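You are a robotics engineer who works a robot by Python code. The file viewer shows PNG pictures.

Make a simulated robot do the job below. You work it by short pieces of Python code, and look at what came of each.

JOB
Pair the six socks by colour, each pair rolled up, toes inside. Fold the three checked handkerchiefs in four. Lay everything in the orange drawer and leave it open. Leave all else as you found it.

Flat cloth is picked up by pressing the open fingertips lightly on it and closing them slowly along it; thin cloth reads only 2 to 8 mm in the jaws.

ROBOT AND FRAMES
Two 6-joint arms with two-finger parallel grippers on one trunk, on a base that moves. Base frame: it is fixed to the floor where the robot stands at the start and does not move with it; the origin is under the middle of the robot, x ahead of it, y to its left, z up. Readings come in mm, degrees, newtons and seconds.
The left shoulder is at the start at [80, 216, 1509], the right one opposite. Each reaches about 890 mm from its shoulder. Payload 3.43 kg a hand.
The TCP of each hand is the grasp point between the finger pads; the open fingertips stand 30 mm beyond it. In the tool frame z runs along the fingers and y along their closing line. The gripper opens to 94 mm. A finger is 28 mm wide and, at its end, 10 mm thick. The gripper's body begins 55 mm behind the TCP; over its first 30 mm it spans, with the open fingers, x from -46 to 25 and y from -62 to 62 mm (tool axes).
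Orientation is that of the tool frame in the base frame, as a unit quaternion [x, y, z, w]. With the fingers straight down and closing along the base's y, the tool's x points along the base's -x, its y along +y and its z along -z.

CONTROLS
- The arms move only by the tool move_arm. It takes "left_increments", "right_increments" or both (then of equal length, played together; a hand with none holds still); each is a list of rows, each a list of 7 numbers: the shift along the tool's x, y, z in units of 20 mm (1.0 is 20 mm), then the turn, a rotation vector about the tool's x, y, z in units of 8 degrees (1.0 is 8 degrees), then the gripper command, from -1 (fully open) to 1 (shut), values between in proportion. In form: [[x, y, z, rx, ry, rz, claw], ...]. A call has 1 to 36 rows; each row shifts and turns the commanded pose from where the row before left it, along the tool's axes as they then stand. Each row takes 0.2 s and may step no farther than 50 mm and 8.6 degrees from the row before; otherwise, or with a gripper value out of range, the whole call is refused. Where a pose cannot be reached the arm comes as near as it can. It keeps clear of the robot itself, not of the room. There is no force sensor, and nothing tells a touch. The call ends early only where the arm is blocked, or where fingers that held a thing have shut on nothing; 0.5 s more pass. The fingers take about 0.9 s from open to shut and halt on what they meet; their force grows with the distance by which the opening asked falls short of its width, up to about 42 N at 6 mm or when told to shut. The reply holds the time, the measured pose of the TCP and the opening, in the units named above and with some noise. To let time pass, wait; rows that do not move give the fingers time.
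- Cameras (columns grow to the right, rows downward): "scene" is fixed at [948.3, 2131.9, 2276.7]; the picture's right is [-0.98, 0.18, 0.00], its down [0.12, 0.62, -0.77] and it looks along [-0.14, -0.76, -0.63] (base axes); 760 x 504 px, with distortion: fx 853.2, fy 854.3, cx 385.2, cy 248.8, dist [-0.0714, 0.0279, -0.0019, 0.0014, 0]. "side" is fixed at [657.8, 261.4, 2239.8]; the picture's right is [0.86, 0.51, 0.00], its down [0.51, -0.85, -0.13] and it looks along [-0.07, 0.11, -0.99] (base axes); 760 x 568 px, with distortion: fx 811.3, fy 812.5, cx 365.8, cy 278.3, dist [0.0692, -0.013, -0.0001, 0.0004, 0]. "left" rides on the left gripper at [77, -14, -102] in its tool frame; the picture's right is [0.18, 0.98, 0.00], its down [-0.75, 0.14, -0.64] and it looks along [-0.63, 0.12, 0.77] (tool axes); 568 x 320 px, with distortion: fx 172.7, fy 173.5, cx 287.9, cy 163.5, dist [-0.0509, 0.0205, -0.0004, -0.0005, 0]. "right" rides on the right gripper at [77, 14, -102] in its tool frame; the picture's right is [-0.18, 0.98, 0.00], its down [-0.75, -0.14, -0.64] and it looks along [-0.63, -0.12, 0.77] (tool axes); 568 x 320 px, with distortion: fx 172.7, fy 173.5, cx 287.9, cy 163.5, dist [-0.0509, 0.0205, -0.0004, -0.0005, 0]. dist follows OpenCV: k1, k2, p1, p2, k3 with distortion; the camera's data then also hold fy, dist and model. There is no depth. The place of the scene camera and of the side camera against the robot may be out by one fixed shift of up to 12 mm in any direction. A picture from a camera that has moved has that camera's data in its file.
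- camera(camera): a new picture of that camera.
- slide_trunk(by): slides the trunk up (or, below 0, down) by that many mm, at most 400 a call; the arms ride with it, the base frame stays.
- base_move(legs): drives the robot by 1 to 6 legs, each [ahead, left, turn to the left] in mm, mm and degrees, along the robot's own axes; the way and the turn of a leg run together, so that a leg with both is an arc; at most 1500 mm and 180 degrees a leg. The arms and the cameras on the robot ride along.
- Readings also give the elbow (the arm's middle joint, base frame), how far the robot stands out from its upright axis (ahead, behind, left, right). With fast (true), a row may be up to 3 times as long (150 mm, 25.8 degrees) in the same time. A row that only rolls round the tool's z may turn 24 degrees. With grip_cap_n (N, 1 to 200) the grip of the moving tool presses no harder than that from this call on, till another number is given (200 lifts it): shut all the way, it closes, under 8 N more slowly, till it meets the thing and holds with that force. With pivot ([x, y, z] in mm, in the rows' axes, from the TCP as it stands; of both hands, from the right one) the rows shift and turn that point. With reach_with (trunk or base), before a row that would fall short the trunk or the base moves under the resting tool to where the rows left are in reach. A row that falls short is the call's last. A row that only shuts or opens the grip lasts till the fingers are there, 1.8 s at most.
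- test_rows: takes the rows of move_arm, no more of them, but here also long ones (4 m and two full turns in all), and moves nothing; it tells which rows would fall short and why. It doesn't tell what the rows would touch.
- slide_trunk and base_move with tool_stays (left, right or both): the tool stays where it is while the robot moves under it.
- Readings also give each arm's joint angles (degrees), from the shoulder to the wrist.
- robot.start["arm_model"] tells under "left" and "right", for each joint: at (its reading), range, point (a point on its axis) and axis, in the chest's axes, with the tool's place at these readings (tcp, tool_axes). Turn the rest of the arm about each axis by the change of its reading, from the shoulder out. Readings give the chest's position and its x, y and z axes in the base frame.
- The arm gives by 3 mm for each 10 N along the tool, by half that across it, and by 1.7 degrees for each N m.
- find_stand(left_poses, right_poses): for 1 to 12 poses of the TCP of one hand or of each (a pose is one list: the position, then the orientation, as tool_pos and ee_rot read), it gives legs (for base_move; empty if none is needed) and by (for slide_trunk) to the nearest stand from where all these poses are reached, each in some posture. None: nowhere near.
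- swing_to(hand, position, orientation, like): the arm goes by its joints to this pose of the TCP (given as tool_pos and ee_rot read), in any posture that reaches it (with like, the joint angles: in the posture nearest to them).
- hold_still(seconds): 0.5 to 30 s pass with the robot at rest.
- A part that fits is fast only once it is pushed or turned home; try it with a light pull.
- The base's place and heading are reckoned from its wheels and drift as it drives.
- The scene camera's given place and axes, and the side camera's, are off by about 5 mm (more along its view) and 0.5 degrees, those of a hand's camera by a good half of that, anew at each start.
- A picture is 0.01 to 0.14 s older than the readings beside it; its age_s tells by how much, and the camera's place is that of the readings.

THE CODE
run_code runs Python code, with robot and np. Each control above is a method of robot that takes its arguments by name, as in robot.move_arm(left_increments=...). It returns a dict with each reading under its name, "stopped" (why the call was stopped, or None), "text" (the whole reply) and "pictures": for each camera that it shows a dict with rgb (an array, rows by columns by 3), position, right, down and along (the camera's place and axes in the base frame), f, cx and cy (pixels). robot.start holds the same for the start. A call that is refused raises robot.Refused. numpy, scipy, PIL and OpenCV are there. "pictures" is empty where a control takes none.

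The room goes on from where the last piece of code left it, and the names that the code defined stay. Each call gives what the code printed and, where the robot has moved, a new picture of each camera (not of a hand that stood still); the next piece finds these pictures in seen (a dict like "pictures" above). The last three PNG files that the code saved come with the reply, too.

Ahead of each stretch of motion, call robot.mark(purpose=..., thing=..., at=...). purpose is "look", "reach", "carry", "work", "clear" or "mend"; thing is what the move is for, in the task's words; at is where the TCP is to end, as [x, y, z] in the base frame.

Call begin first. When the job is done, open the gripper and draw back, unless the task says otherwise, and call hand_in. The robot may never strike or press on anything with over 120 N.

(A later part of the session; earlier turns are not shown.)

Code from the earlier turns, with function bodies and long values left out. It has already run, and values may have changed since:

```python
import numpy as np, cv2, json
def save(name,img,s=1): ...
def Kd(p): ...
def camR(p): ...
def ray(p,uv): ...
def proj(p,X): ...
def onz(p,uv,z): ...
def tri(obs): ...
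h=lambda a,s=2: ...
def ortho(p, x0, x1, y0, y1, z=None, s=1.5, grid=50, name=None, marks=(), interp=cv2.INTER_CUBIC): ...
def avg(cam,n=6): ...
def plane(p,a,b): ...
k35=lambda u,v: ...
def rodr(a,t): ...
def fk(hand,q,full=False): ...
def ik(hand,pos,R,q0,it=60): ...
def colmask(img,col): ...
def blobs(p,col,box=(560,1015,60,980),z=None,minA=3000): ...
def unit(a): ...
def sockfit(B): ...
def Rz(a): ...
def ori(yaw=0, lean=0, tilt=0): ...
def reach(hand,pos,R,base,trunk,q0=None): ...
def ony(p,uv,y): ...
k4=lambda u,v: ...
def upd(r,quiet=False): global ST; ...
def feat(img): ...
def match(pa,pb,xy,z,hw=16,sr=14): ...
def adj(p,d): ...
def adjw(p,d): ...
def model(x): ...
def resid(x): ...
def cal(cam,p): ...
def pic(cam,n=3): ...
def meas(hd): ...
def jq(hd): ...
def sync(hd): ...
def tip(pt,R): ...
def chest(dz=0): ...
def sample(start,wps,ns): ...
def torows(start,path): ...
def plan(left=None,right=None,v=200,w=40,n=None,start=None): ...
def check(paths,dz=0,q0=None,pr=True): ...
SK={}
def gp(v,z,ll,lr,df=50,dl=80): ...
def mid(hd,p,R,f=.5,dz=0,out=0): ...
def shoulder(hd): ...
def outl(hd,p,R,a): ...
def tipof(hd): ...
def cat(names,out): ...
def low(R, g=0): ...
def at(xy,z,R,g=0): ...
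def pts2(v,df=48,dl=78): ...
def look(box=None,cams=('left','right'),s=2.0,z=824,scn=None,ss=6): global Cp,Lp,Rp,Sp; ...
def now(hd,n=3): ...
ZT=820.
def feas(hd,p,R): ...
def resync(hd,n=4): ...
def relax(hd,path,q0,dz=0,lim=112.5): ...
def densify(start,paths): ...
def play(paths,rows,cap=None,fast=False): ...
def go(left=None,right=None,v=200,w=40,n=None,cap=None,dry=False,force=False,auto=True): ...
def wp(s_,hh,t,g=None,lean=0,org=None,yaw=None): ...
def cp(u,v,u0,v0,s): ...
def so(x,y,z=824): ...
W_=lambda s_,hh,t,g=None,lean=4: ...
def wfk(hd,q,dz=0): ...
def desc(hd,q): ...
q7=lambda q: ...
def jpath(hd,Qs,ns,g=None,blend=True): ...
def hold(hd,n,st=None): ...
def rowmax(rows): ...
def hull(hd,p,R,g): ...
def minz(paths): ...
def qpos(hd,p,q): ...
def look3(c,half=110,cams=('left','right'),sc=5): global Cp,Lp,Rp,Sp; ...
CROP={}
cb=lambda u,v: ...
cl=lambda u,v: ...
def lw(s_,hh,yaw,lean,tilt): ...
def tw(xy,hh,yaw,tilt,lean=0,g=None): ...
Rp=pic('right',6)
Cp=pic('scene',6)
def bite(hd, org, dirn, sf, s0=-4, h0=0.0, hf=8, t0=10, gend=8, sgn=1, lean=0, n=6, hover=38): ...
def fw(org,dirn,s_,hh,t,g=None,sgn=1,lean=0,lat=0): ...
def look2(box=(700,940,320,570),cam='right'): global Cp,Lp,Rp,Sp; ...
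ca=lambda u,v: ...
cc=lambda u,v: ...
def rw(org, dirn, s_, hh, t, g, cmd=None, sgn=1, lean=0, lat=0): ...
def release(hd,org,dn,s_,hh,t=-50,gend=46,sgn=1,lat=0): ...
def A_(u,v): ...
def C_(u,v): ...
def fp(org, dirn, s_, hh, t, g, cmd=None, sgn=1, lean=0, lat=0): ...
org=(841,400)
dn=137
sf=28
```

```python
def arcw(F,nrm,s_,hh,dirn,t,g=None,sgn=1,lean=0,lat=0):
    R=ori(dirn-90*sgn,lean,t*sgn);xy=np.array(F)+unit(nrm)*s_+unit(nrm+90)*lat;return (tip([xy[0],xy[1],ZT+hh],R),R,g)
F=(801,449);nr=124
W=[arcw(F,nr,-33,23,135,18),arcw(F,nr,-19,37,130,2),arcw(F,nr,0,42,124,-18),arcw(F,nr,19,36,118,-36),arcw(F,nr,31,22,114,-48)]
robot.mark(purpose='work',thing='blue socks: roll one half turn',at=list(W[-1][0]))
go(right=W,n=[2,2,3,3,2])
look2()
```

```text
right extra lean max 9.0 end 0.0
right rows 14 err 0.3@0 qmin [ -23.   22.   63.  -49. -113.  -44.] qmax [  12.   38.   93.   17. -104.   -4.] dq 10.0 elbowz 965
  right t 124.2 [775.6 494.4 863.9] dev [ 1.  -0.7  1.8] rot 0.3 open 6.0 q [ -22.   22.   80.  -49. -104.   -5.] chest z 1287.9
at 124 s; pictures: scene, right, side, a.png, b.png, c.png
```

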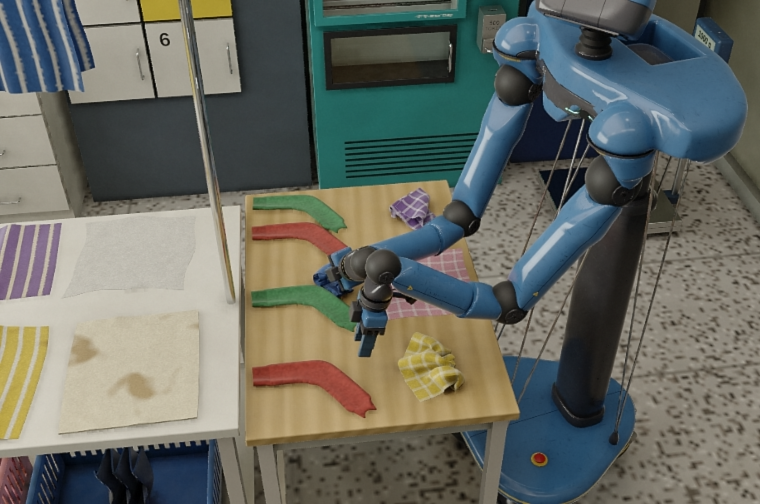

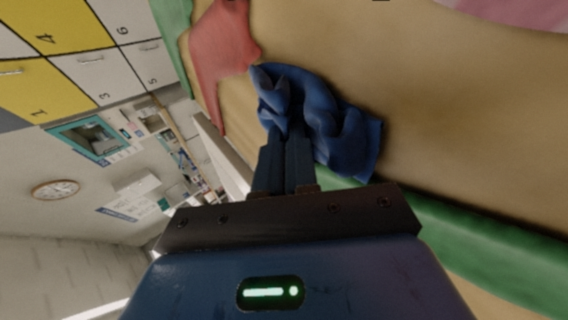

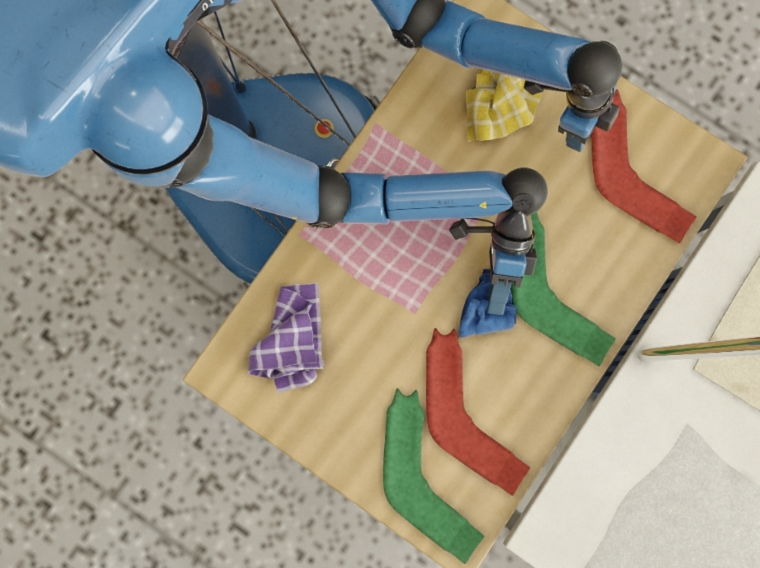

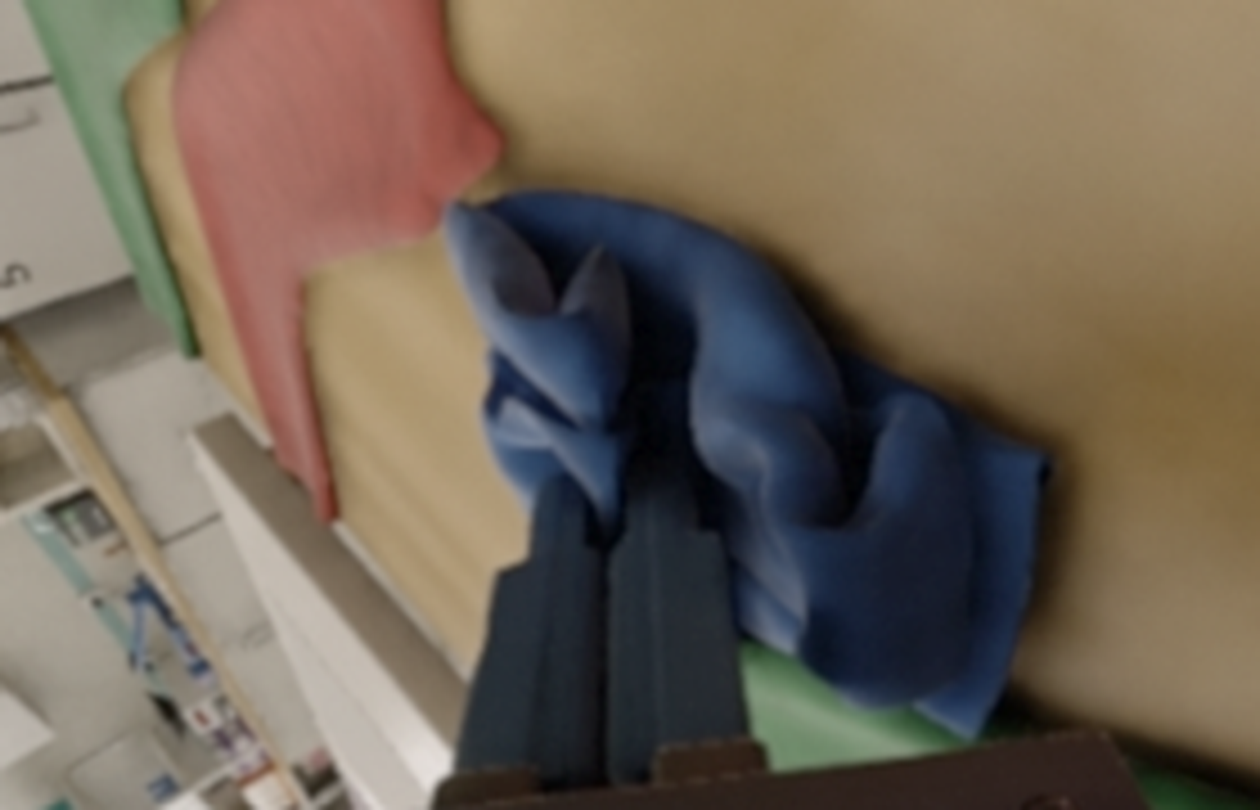

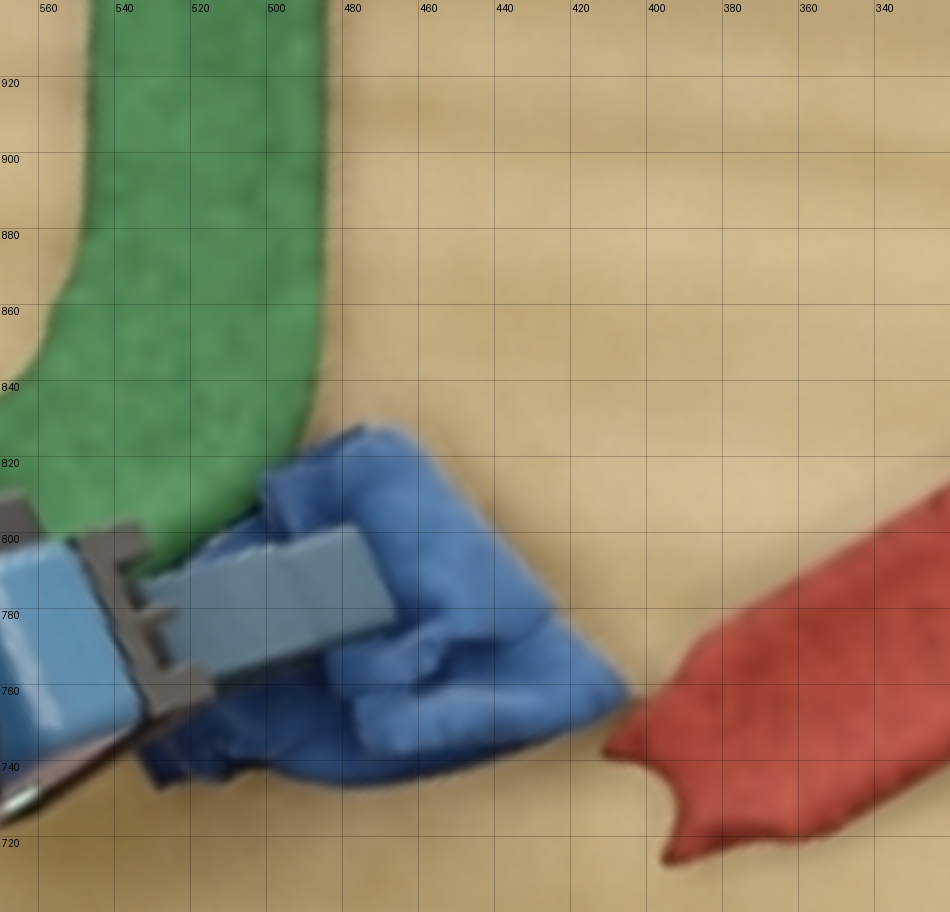

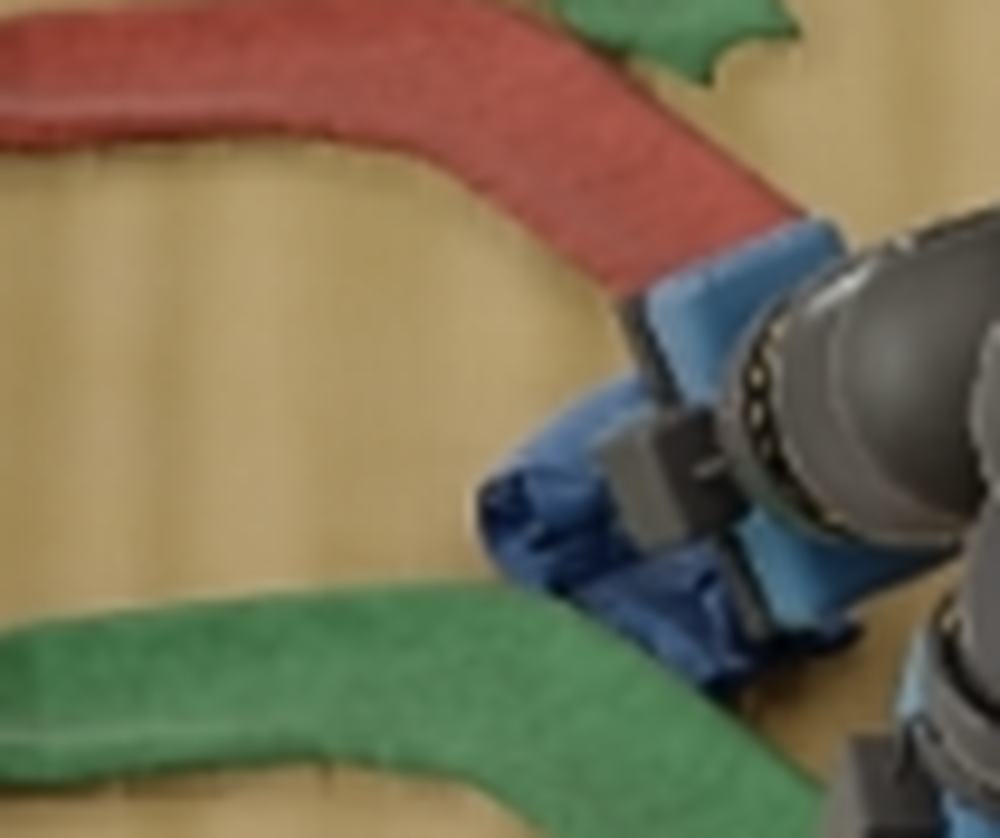

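```python
E=np.array(F)+unit(nr)*31;de=114
W=[fp(E,de,3,20,-48,16,18),fp(E,de,11,22,-47,24,26),fp(E,de,21,33,-42,32),fp(E,de,12,52,-20,38),fp(E,122,-14,56,0,40)]
robot.mark(purpose='clear',thing='blue socks',at=list(W[-1][0]))
go(right=W,n=[2,1,1,3,3])
look2()
```

```text
right extra lean max 10.5 end 10.5
right rows 10 err 0.1@2 qmin [ -23.   22.   80.  -49. -112.  -24.] qmax [   1.   24.   98.    0. -104.   -5.] dq 8.0 elbowz 967
  right t 126.7 [797.4 444.3 907.1] dev [ 1.1 -0.8  1.6] rot 0.3 open 40.4 q [   2.   24.   98.    0. -112.  -24.] chest z 1287.9
at 127 s; pictures: scene, right, side, a.png, b.png, c.png
```

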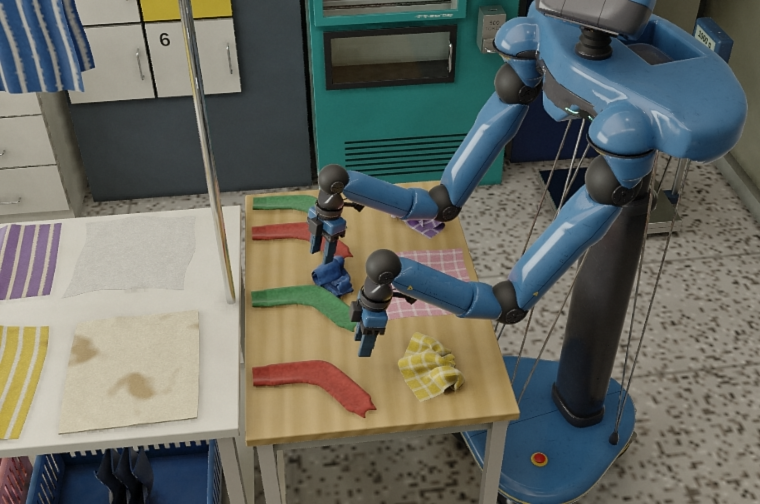

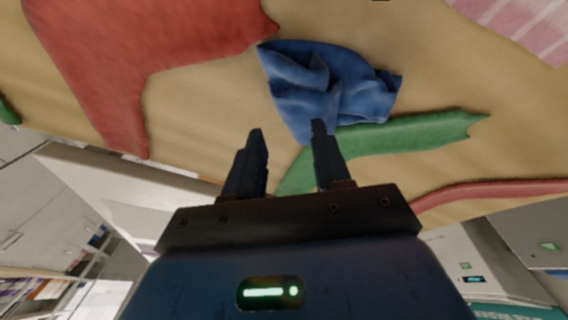

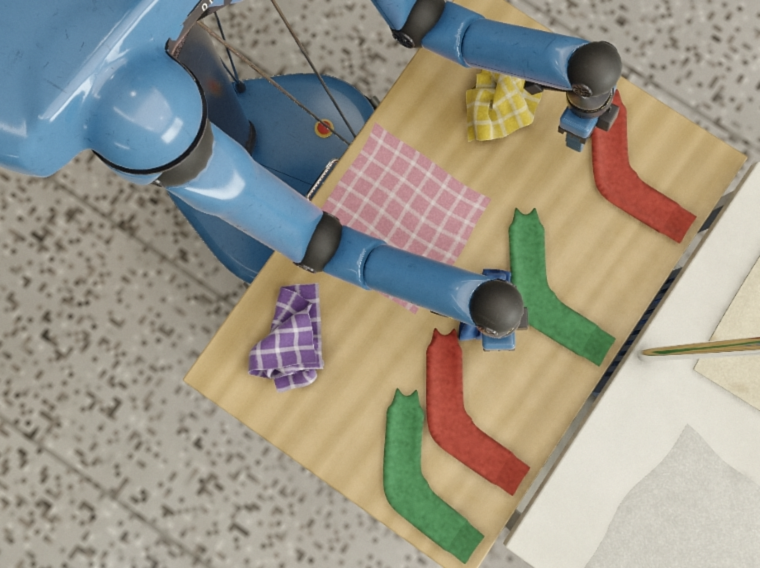

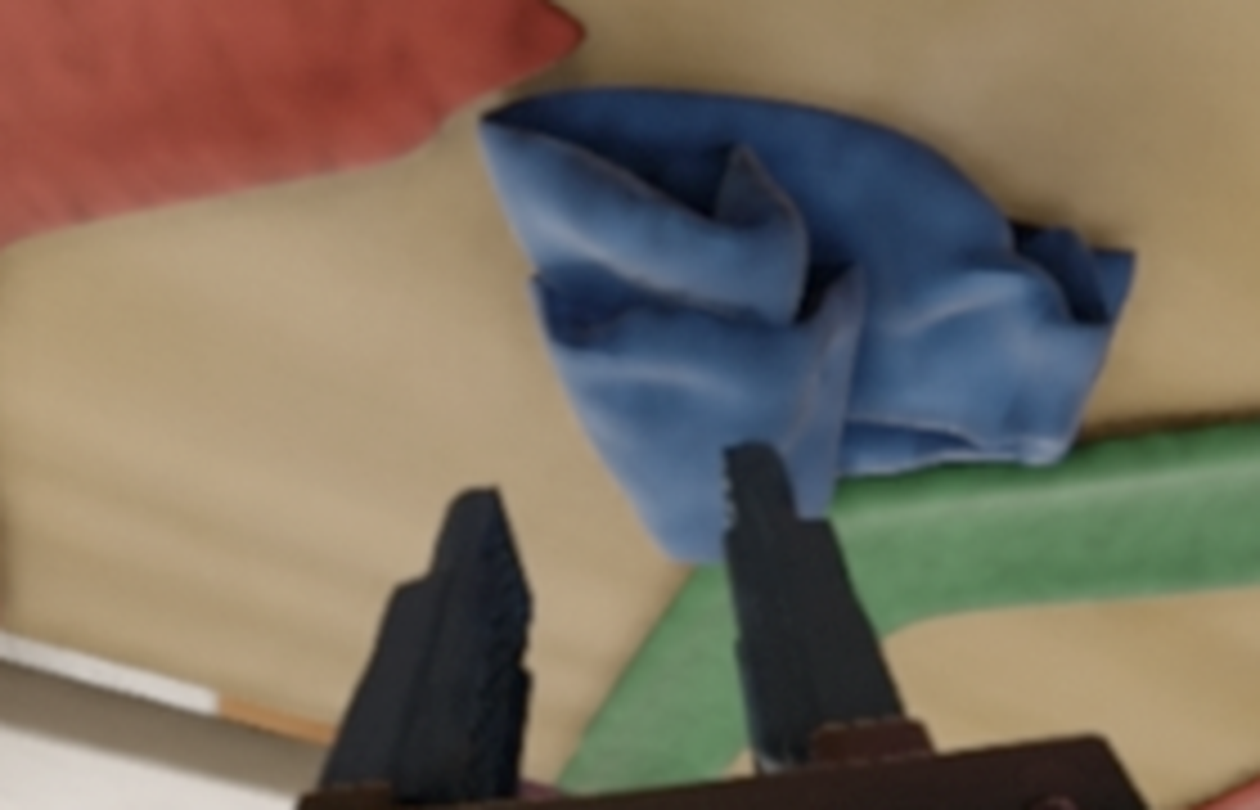

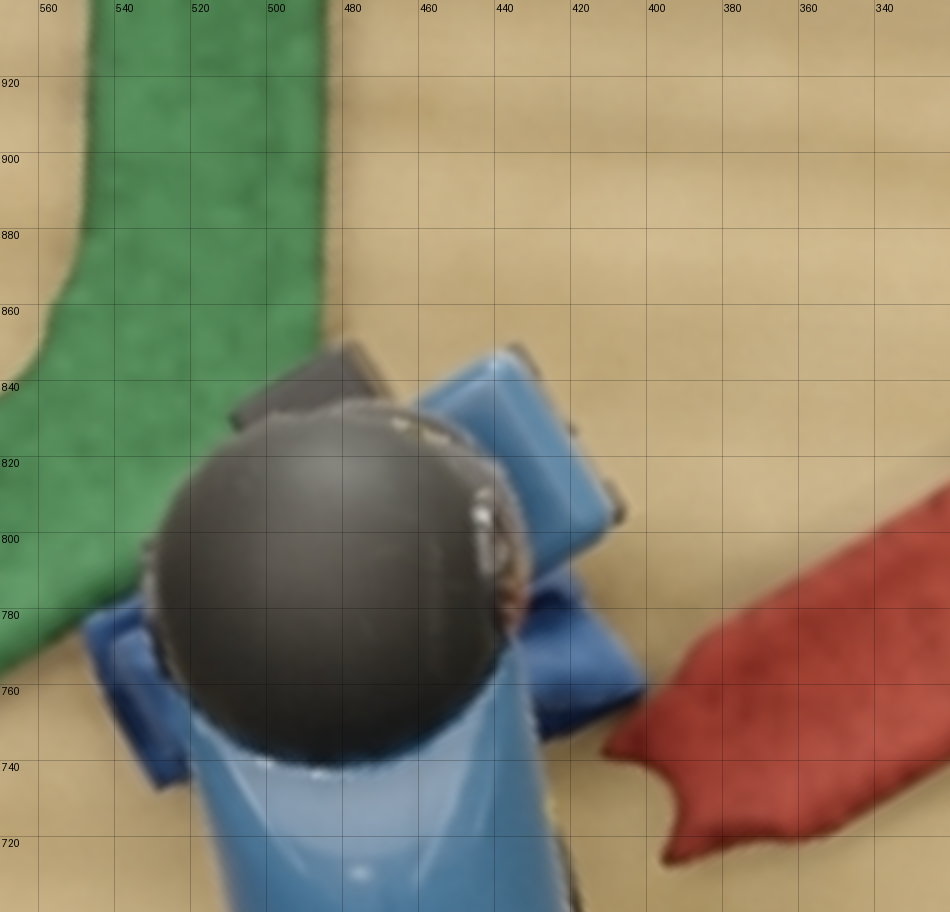

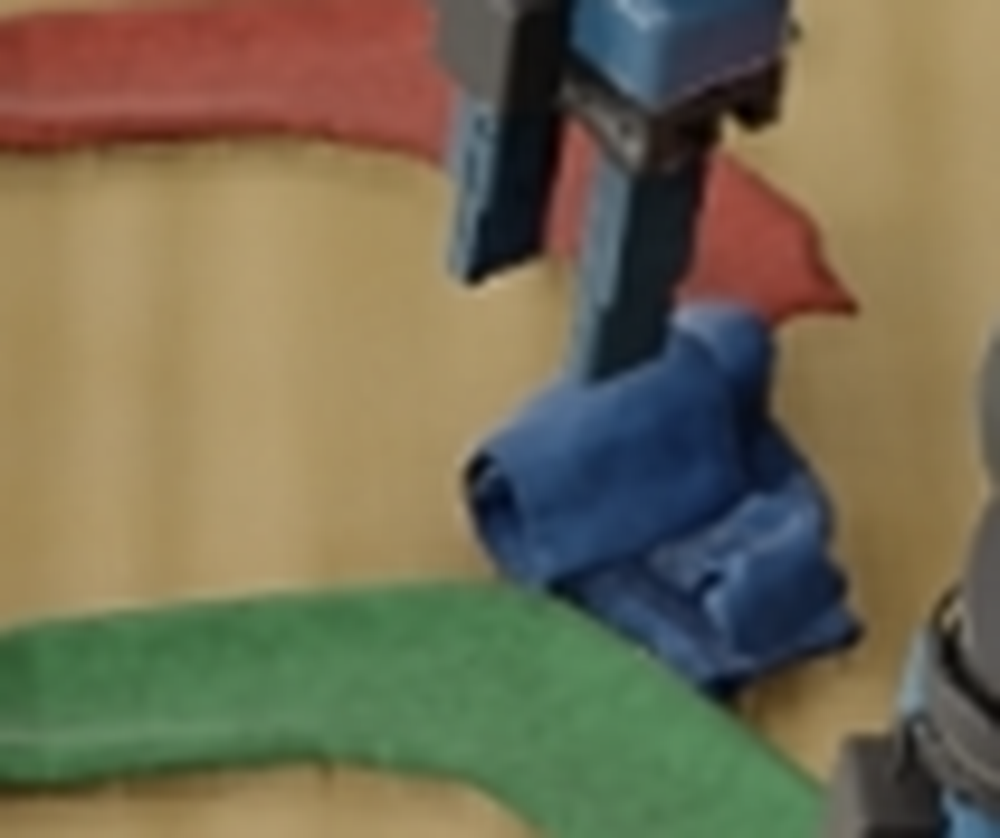

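```python
for nm,uv,z in [('B rear near',(483,120),826),('A rear near',(533,280),830),('A rear far',(672,555),835),('B front near',(742,148),832),('B front2',(805,250),838),('A front near',(860,265),832),('A front far',(830,510),834),('cuff near A',(1135,255),822),('cuff far',(1060,462),824),('B cuff',(1108,325),828),('far edge',(838,475),823)]:
    print(nm,onz(Rp,A_(*uv),z))
print('rear far top',tri([(Rp,A_(672,555)),(Cp,C_(468,465))]))
print('B top',tri([(Rp,A_(790,320)),(Cp,C_(755,400))]))
print('B top2',tri([(Rp,A_(560,230)),(Cp,C_(715,315))]))
ortho(Rp,700,900,340,570,z=830,s=4,grid=20,name='b.png')
```

```text
B rear near [762.2 399.4 826. ]
A rear near [786.1 416.9 830. ]
A rear far [842.7 474.6 835. ]
B front near [746.4 445.6 832. ]
B front2 [756. 464. 838.]
A front near [756.1 477.8 832. ]
A front far [812.1 506.2 834. ]
cuff near A [734.4 534.  822. ]
cuff far [780.7 557.8 824. ]
B cuff [746.8 536.6 828. ]
far edge [808.3 507.9 823. ]
rear far top (array([830. , 469.2, 849.2]), [np.float64(0.3), np.float64(0.3)])
B top (array([756.1, 463.1, 857.1]), [np.float64(5.5), np.float64(5.5)])
B top2 (array([760. , 420.1, 852.5]), [np.float64(4.8), np.float64(4.8)])
at 127 s; pictures: b.png
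```

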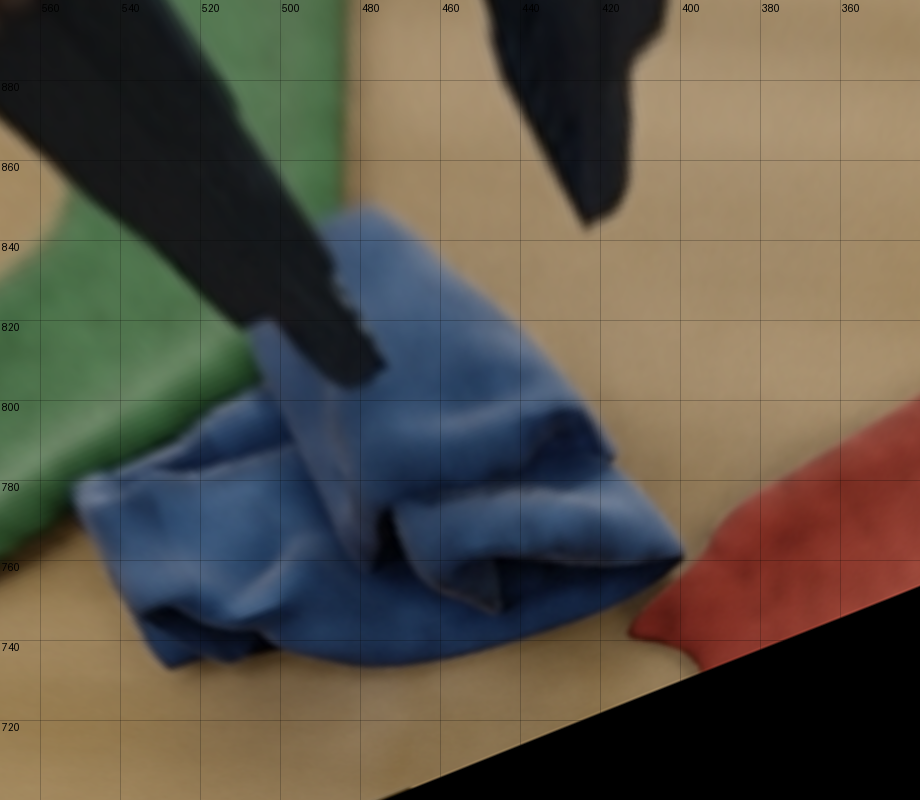

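```python
org=(798,430);dn=130;sf=28
robot.mark(purpose='reach',thing='blue socks: rear edge of the roll',at=list(fp(org,dn,sf,12.5,15,37)[0]))
go(right=[fp(org,dn,sf,42,10,37),fp(org,dn,sf,12.5,15,37),fp(org,dn,sf,12.5,15,37)],v=[200,80,80])
go(right=[fp(org,dn,sf,12.5,20,25),fp(org,dn,sf,12.5,28,12,6),fp(org,dn,sf,12.5,29,9,0)],n=[2,3,2])
look2()
```

```text
right extra lean max 12.0 end 7.5
right rows 6 err 0.0@5 qmin [   3.   23.   84.    4. -112.  -35.] qmax [   8.   26.   99.   13. -111.  -27.] dq 6.0 elbowz 968
  right t 128.0 [793.5 430.8 859.8] dev [ 0.8 -0.5  2.8] rot 0.7 open 37.4 q [   8.   27.   84.   14. -113.  -35.] chest z 1288.0
right extra lean max 15.0 end 15.0
right rows 7 err 0.3@0 qmin [   9.   25.   82.   16. -112.  -37.] qmax [  12.   26.   86.   26. -111.  -35.] dq 2.0 elbowz 977
  right t 129.8 [786.6 435.5 860.7] dev [ 1.7 -0.8  3.1] rot 0.1 open 8.7 q [  12.   26.   82.   26. -113.  -37.] chest z 1287.9
at 130 s; pictures: scene, right, side, a.png, b.png, c.png
```

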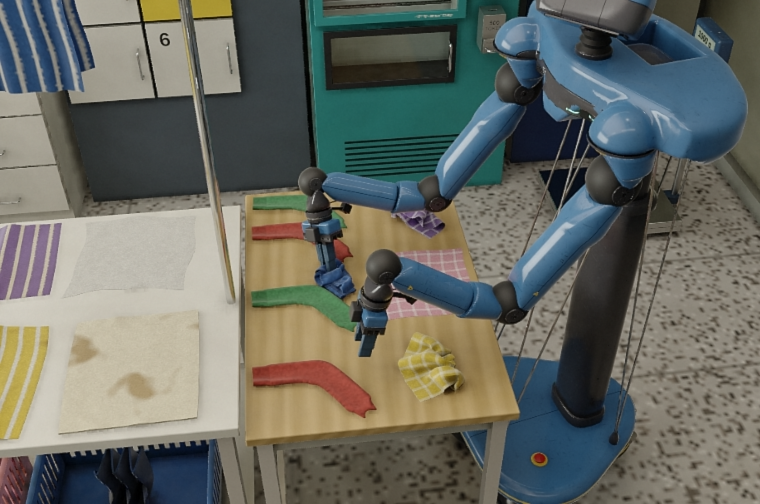

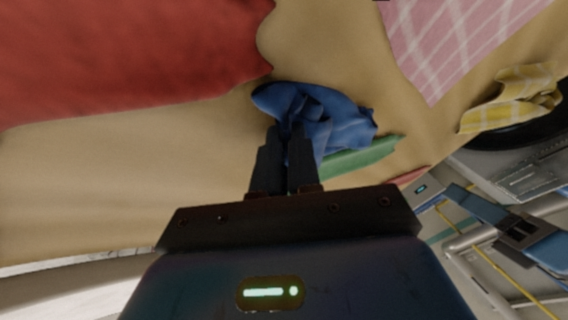

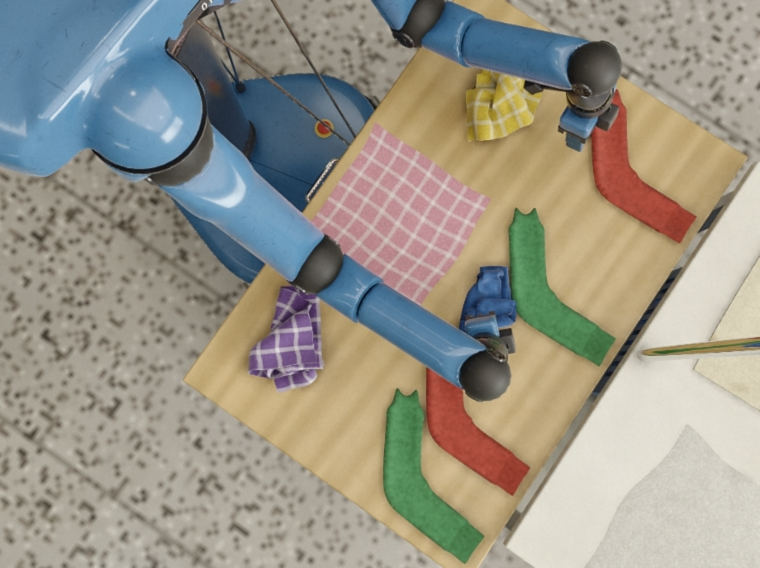

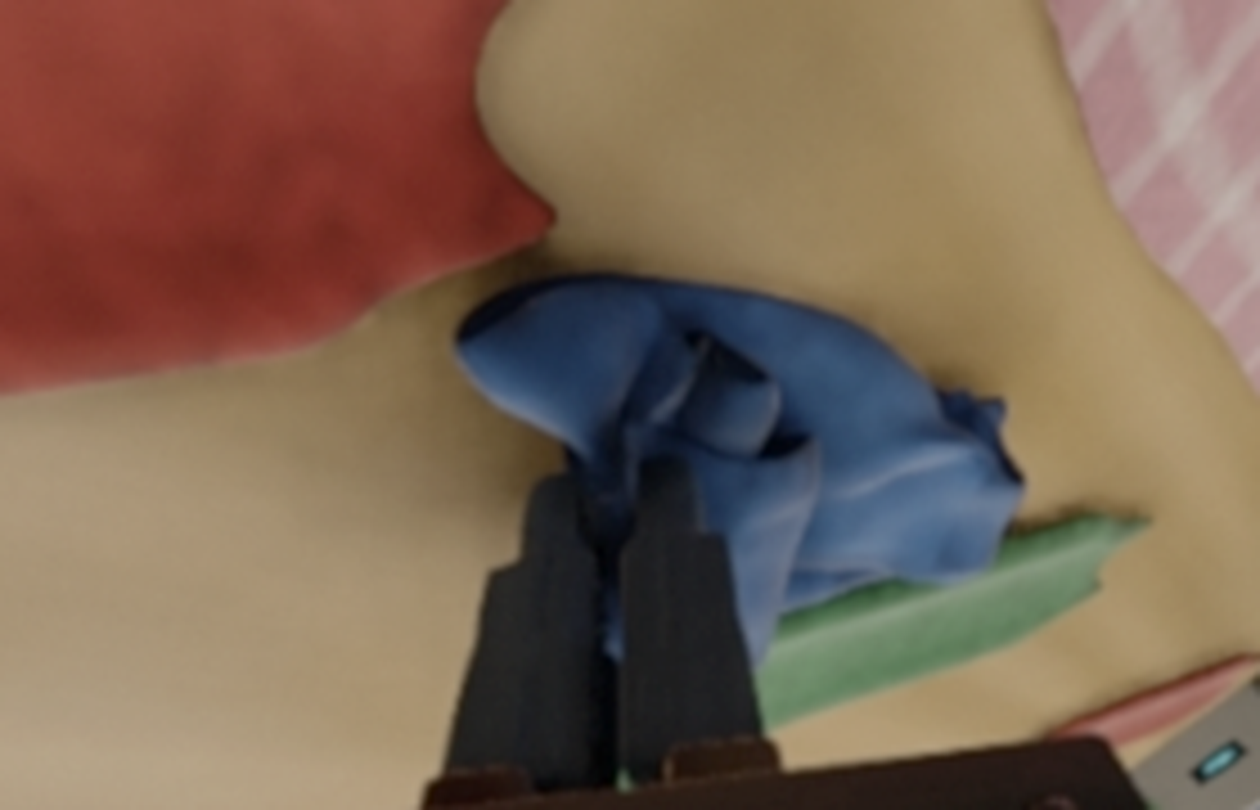

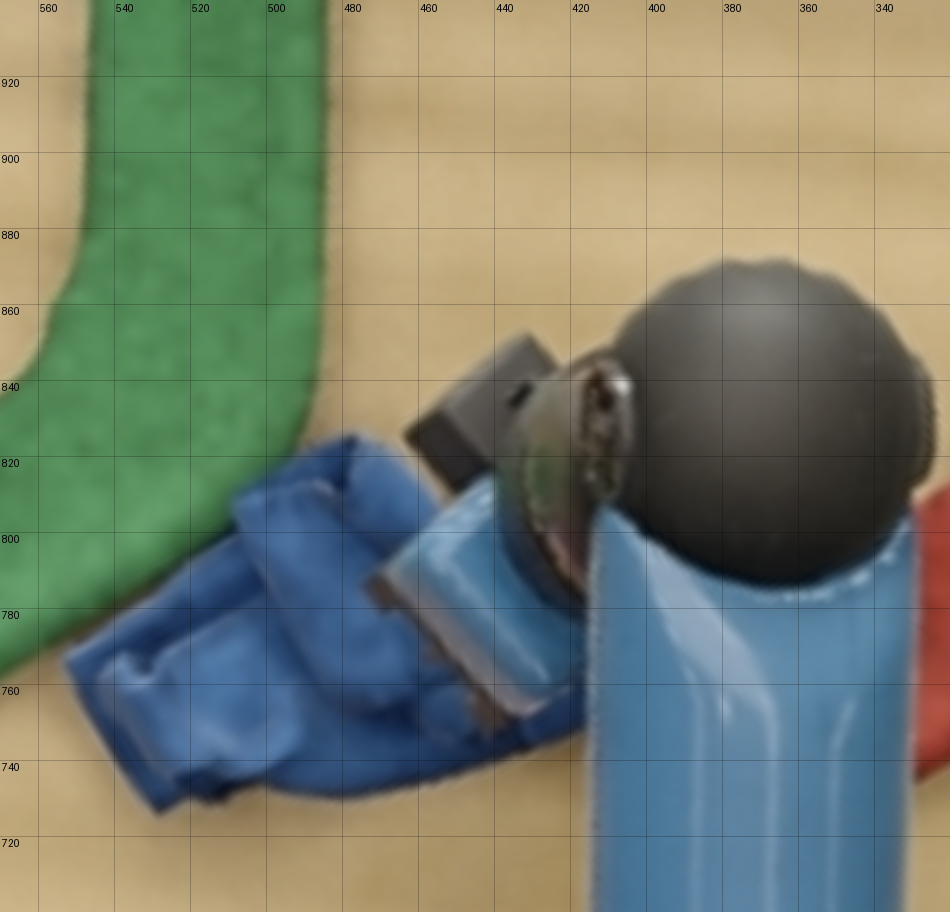

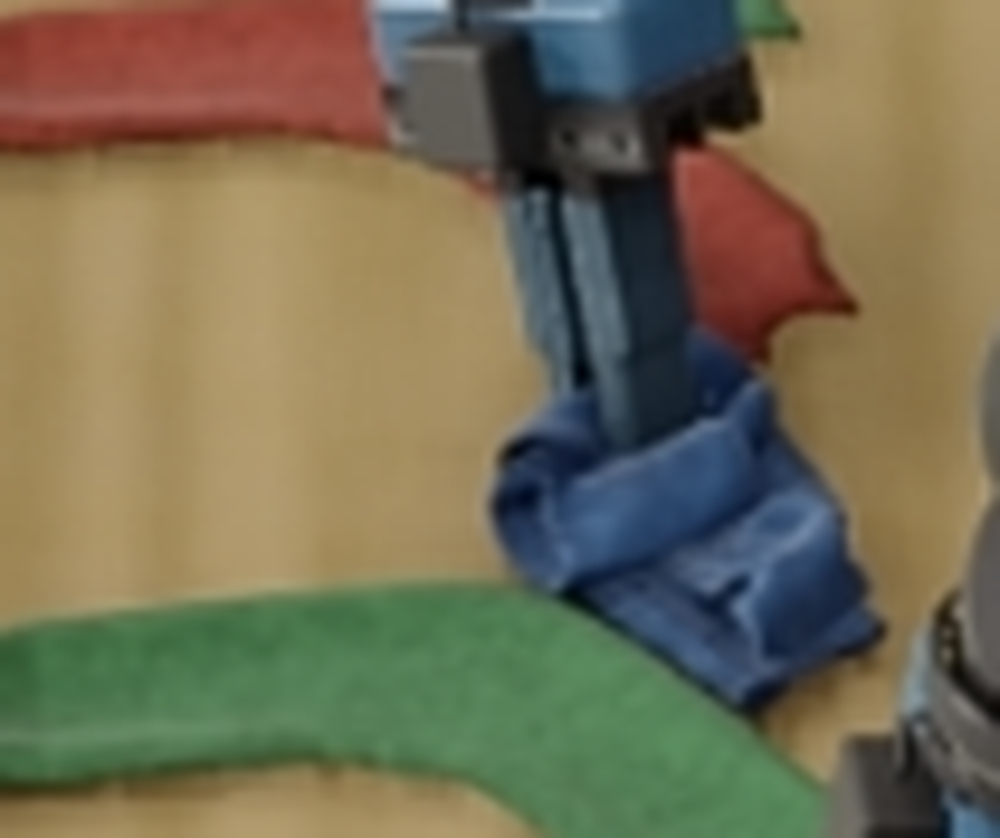

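```python
F=(768.6,487);nr=110
W=[arcw(F,nr,-35,27,128,14),arcw(F,nr,-20,41,124,0),arcw(F,nr,0,46,118,-18),arcw(F,nr,20,40,113,-36),arcw(F,nr,33,25,110,-48)]
robot.mark(purpose='work',thing='blue socks: last half turn onto the cuffs',at=list(W[-1][0]))
go(right=W,n=[2,2,3,3,2])
look2((680,920,360,610))
```

```text
right extra lean max 12.0 end 0.0
right rows 12 err 0.0@0 qmin [ -28.   20.   76.  -49. -112.  -35.] qmax [   9.   25.  101.   20. -110.    3.] dq 7.0 elbowz 961
  right t 133.2 [750.3 537.4 866.1] dev [ 0.6 -1.6  1. ] rot 0.3 open 7.9 q [ -28.   25.   77.  -49. -111.    2.] chest z 1287.9
at 133 s; pictures: scene, right, side, a.png, b.png, c.png
```

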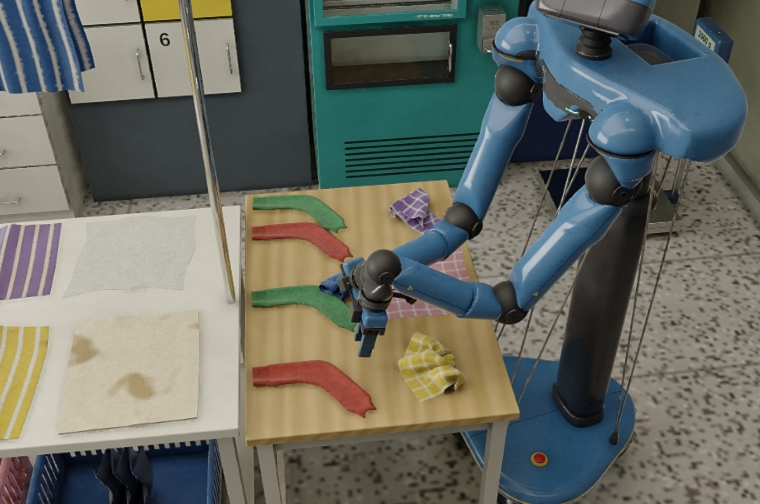

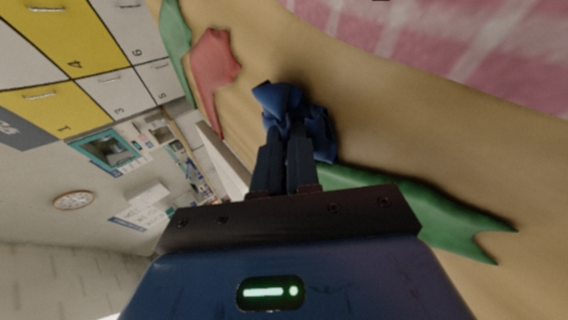

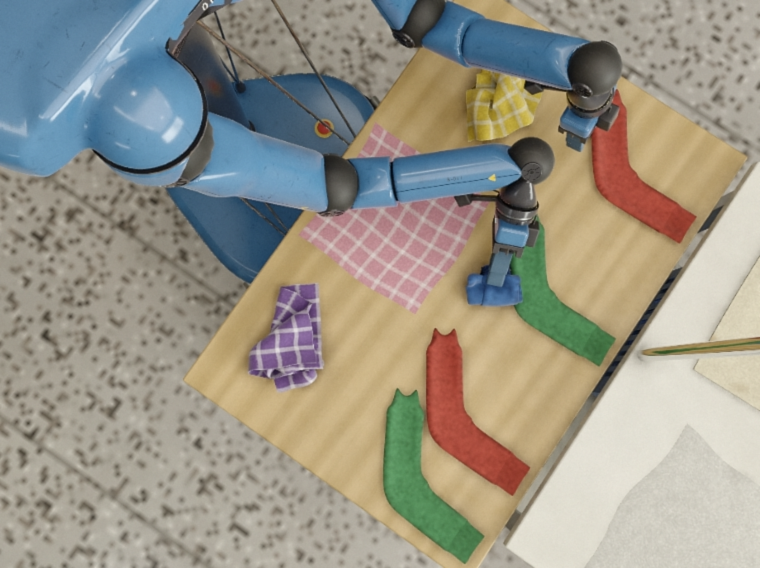

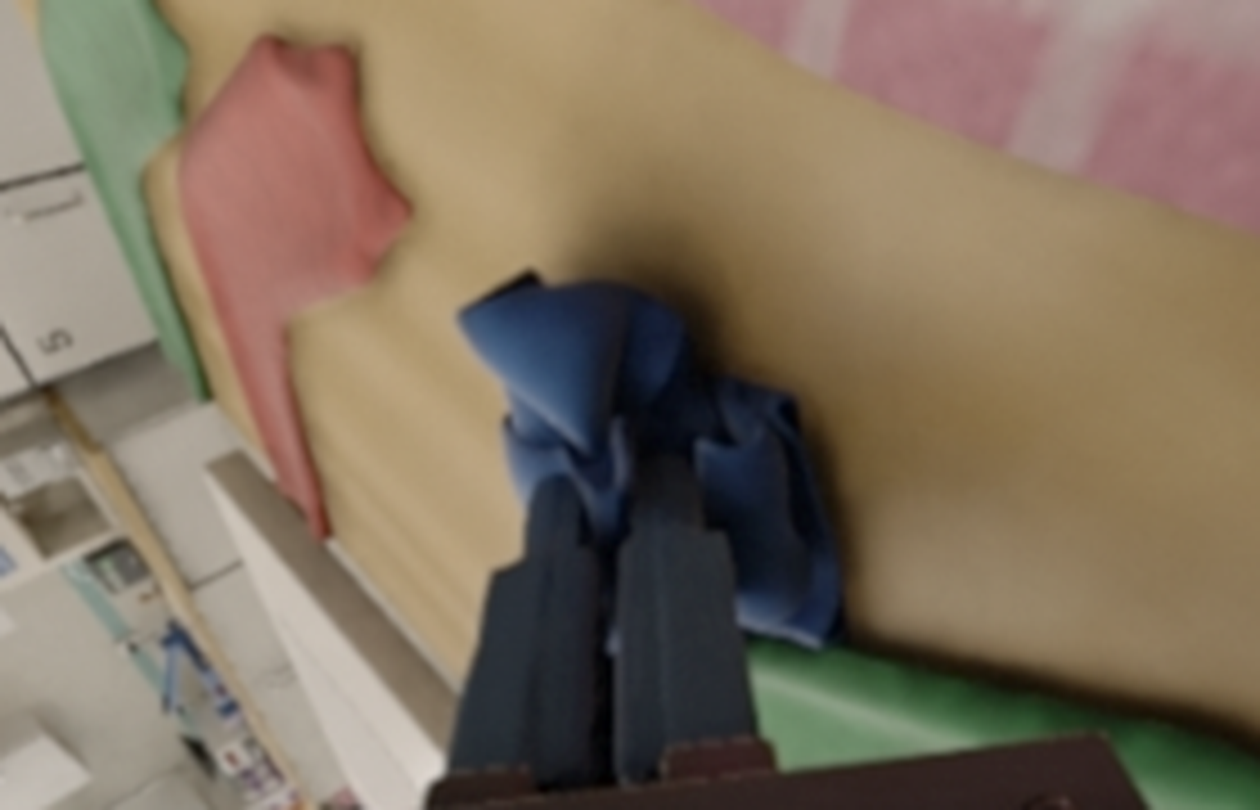

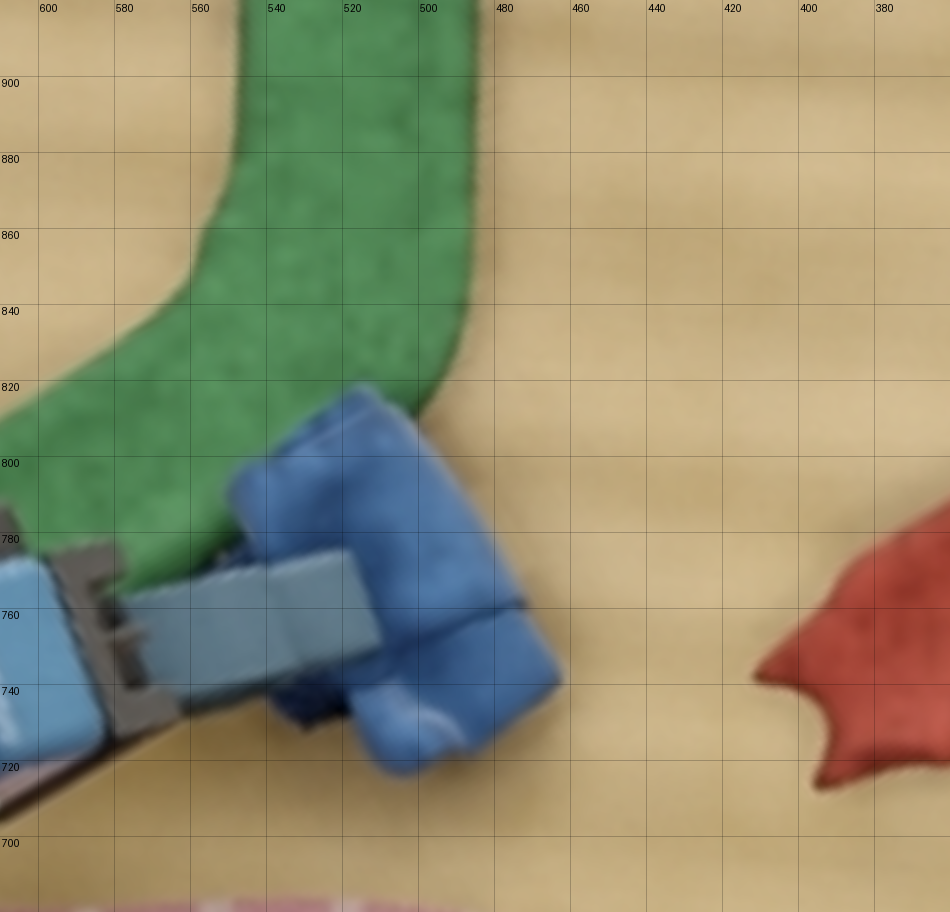

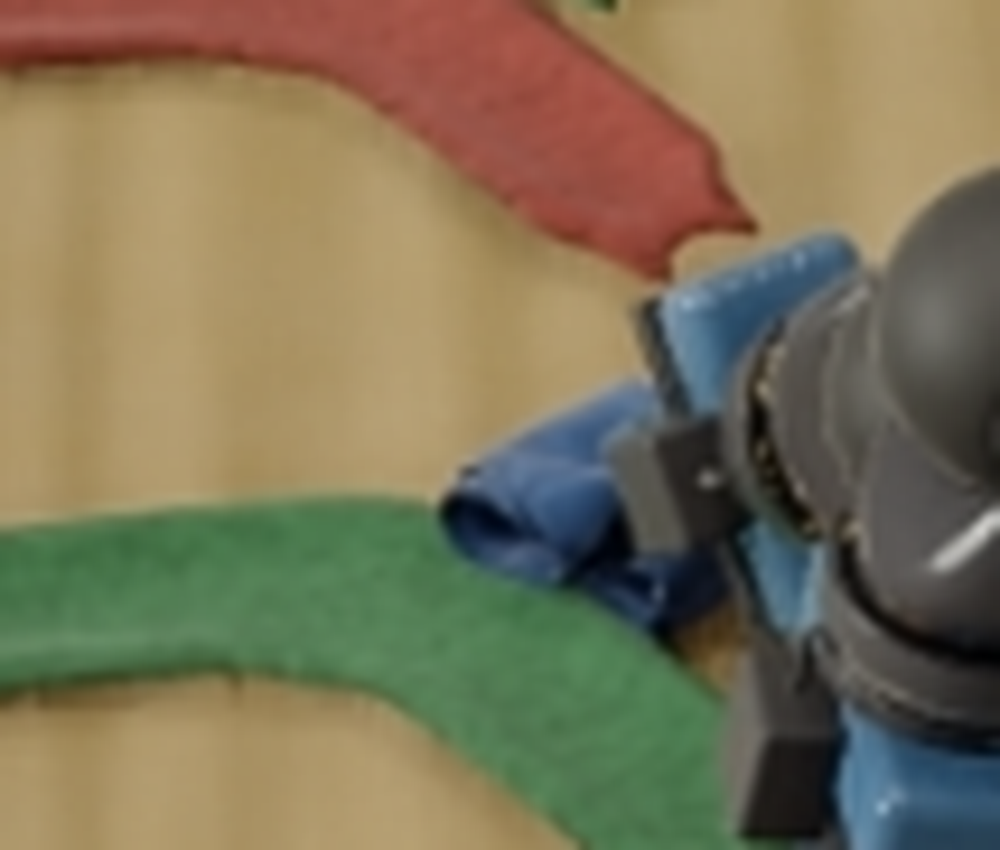

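```python
am=robot.start['arm_model']
for hd in('left','right'):
    print(hd,[ (j['range']) for j in am[hd]['joints']] if 'joints' in am[hd] else am[hd])
print(SK)
Sp=pic('side',4);ortho(Sp,380,1060,40,1020,z=822,s=1.25,name='b.png')
```

```text
left {'at': [34.61, 9.23, 0.0, 104.89, 0.07, -114.04, -34.58], 'range': [[-107.0, 107.0], [-66.0, 124.0], [0.0, 0.0], [2.0, 147.0], [-164.0, 164.0], [-115.0, 115.0], [-172.0, 172.0]], 'point': [[79.7, 215.5, 102.1], [79.7, 215.5, 0.2], [94.1, 225.4, -107.1], [157.7, 269.3, -351.5], [246.5, 330.6, -343.8], [408.6, 442.5, -255.5], [408.8, 442.5, -325.5]], 'axis': [[-0.0002, -0.0001, 1.0], [0.568, -0.823, 0.0], [0.0, 0.0, 0.0], [0.568, -0.823, 0.0], [-0.7511, -0.5184, -0.4089], [0.5676, -0.8233, 0.0011], [-0.0021, -0.0001, 1.0]], 'slides': [False, False, False, False, False, False, False], 'tcp': [409.1, 442.5, -460.5], 'tool_axes': [[-1.0, -0.0001, -0.0021], [-0.0001, 1.0, 0.0001], [0.0021, 0.0001, -1.0]]}
right {'at': [-26.68, 20.74, 0.0, 80.34, 0.03, -101.03, 26.72], 'range': [[-107.0, 107.0], [-66.0, 124.0], [0.0, 0.0], [2.0, 147.0], [-164.0, 164.0], [-115.0, 115.0], [-172.0, 172.0]], 'point': [[79.7, -215.8, 102.1], [79.7, -215.8, 0.2], [114.1, -198.5, -101.5], [225.4, -142.6, -325.6], [320.9, -94.6, -342.3], [510.2, 0.5, -300.8], [510.3, 0.6, -370.8]], 'axis': [[0.0002, 0.0001, -1.0], [0.4489, -0.8936, 0.0], [0.0, 0.0, 0.0], [0.4489, -0.8936, 0.0], [0.8768, 0.4405, 0.1926], [0.449, -0.8935, -0.0005], [0.0009, 0.001, -1.0]], 'slides': [False, False, False, False, False, False, False], 'tcp': [510.4, 0.7, -505.8], 'tool_axes': [[-1.0, 0.0006, -0.0009], [0.0006, 1.0, 0.001], [0.0009, 0.001, -1.0]]}
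{'R1': {'heel': array([848.2, 781.4]), 'al': np.float64(-1.824983389549245), 'af': np.float64(-58.5373377606462), 'cuff': array([1003.1,  776.4]), 'toe': array([760.1, 925.2]), 'Ll': np.float64(155.03575322214775), 'Lf': np.float64(168.6747209391259), 'area': 19155}, 'R2': {'heel': array([814. , 256.4]), 'al': np.float64(-2.9044278666482795), 'af': np.float64(-59.998681504494336), 'cuff': array([969.6, 248.5]), 'toe': array([729.6, 402.5]), 'Ll': np.float64(155.8078978975645), 'Lf': np.float64(168.73188482947924), 'area': 19241}, 'G1': {'heel': array([832.9, 518.5]), 'al': np.float64(-1.095227074212534), 'af': np.float64(-57.579592039326194), 'cuff': array([988.1, 515.5]), 'toe': array([742.4, 661. ]), 'Ll': np.float64(155.2759970031691), 'Lf': np.float64(168.86269797770632), 'area': 19252}, 'G2': {'heel': array([803.6, 127.1]), 'al': np.float64(-6.25232194550011), 'af': np.float64(-62.327269365479594), 'cuff': array([957.5, 110.2]), 'toe': array([725., 277.]), 'Ll': np.float64(154.76058698626989), 'Lf': np.float64(169.32958338174092), 'area': 19319}, 'B1': {'heel': array([834.4, 652.1]), 'al': np.float64(-6.765235963039985), 'af': np.float64(-63.70843495358885), 'cuff': array([987.6, 633.9]), 'toe': array([760.1, 802.4]), 'Ll': np.float64(154.2962694660326), 'Lf': np.float64(167.65760034117486), 'area': 18500}, 'B2': {'heel': array([818.4, 389.2]), 'al': np.float64(-5.94686305397345), 'af': np.float64(-62.94594977573415), 'cuff': array([972.8, 373.1]), 'toe': array([742.3, 538.2]), 'Ll': np.float64(155.17522698241112), 'Lf': np.float64(167.35468309153325), 'area': 18543}}
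at 133 s; pictures: b.png
```

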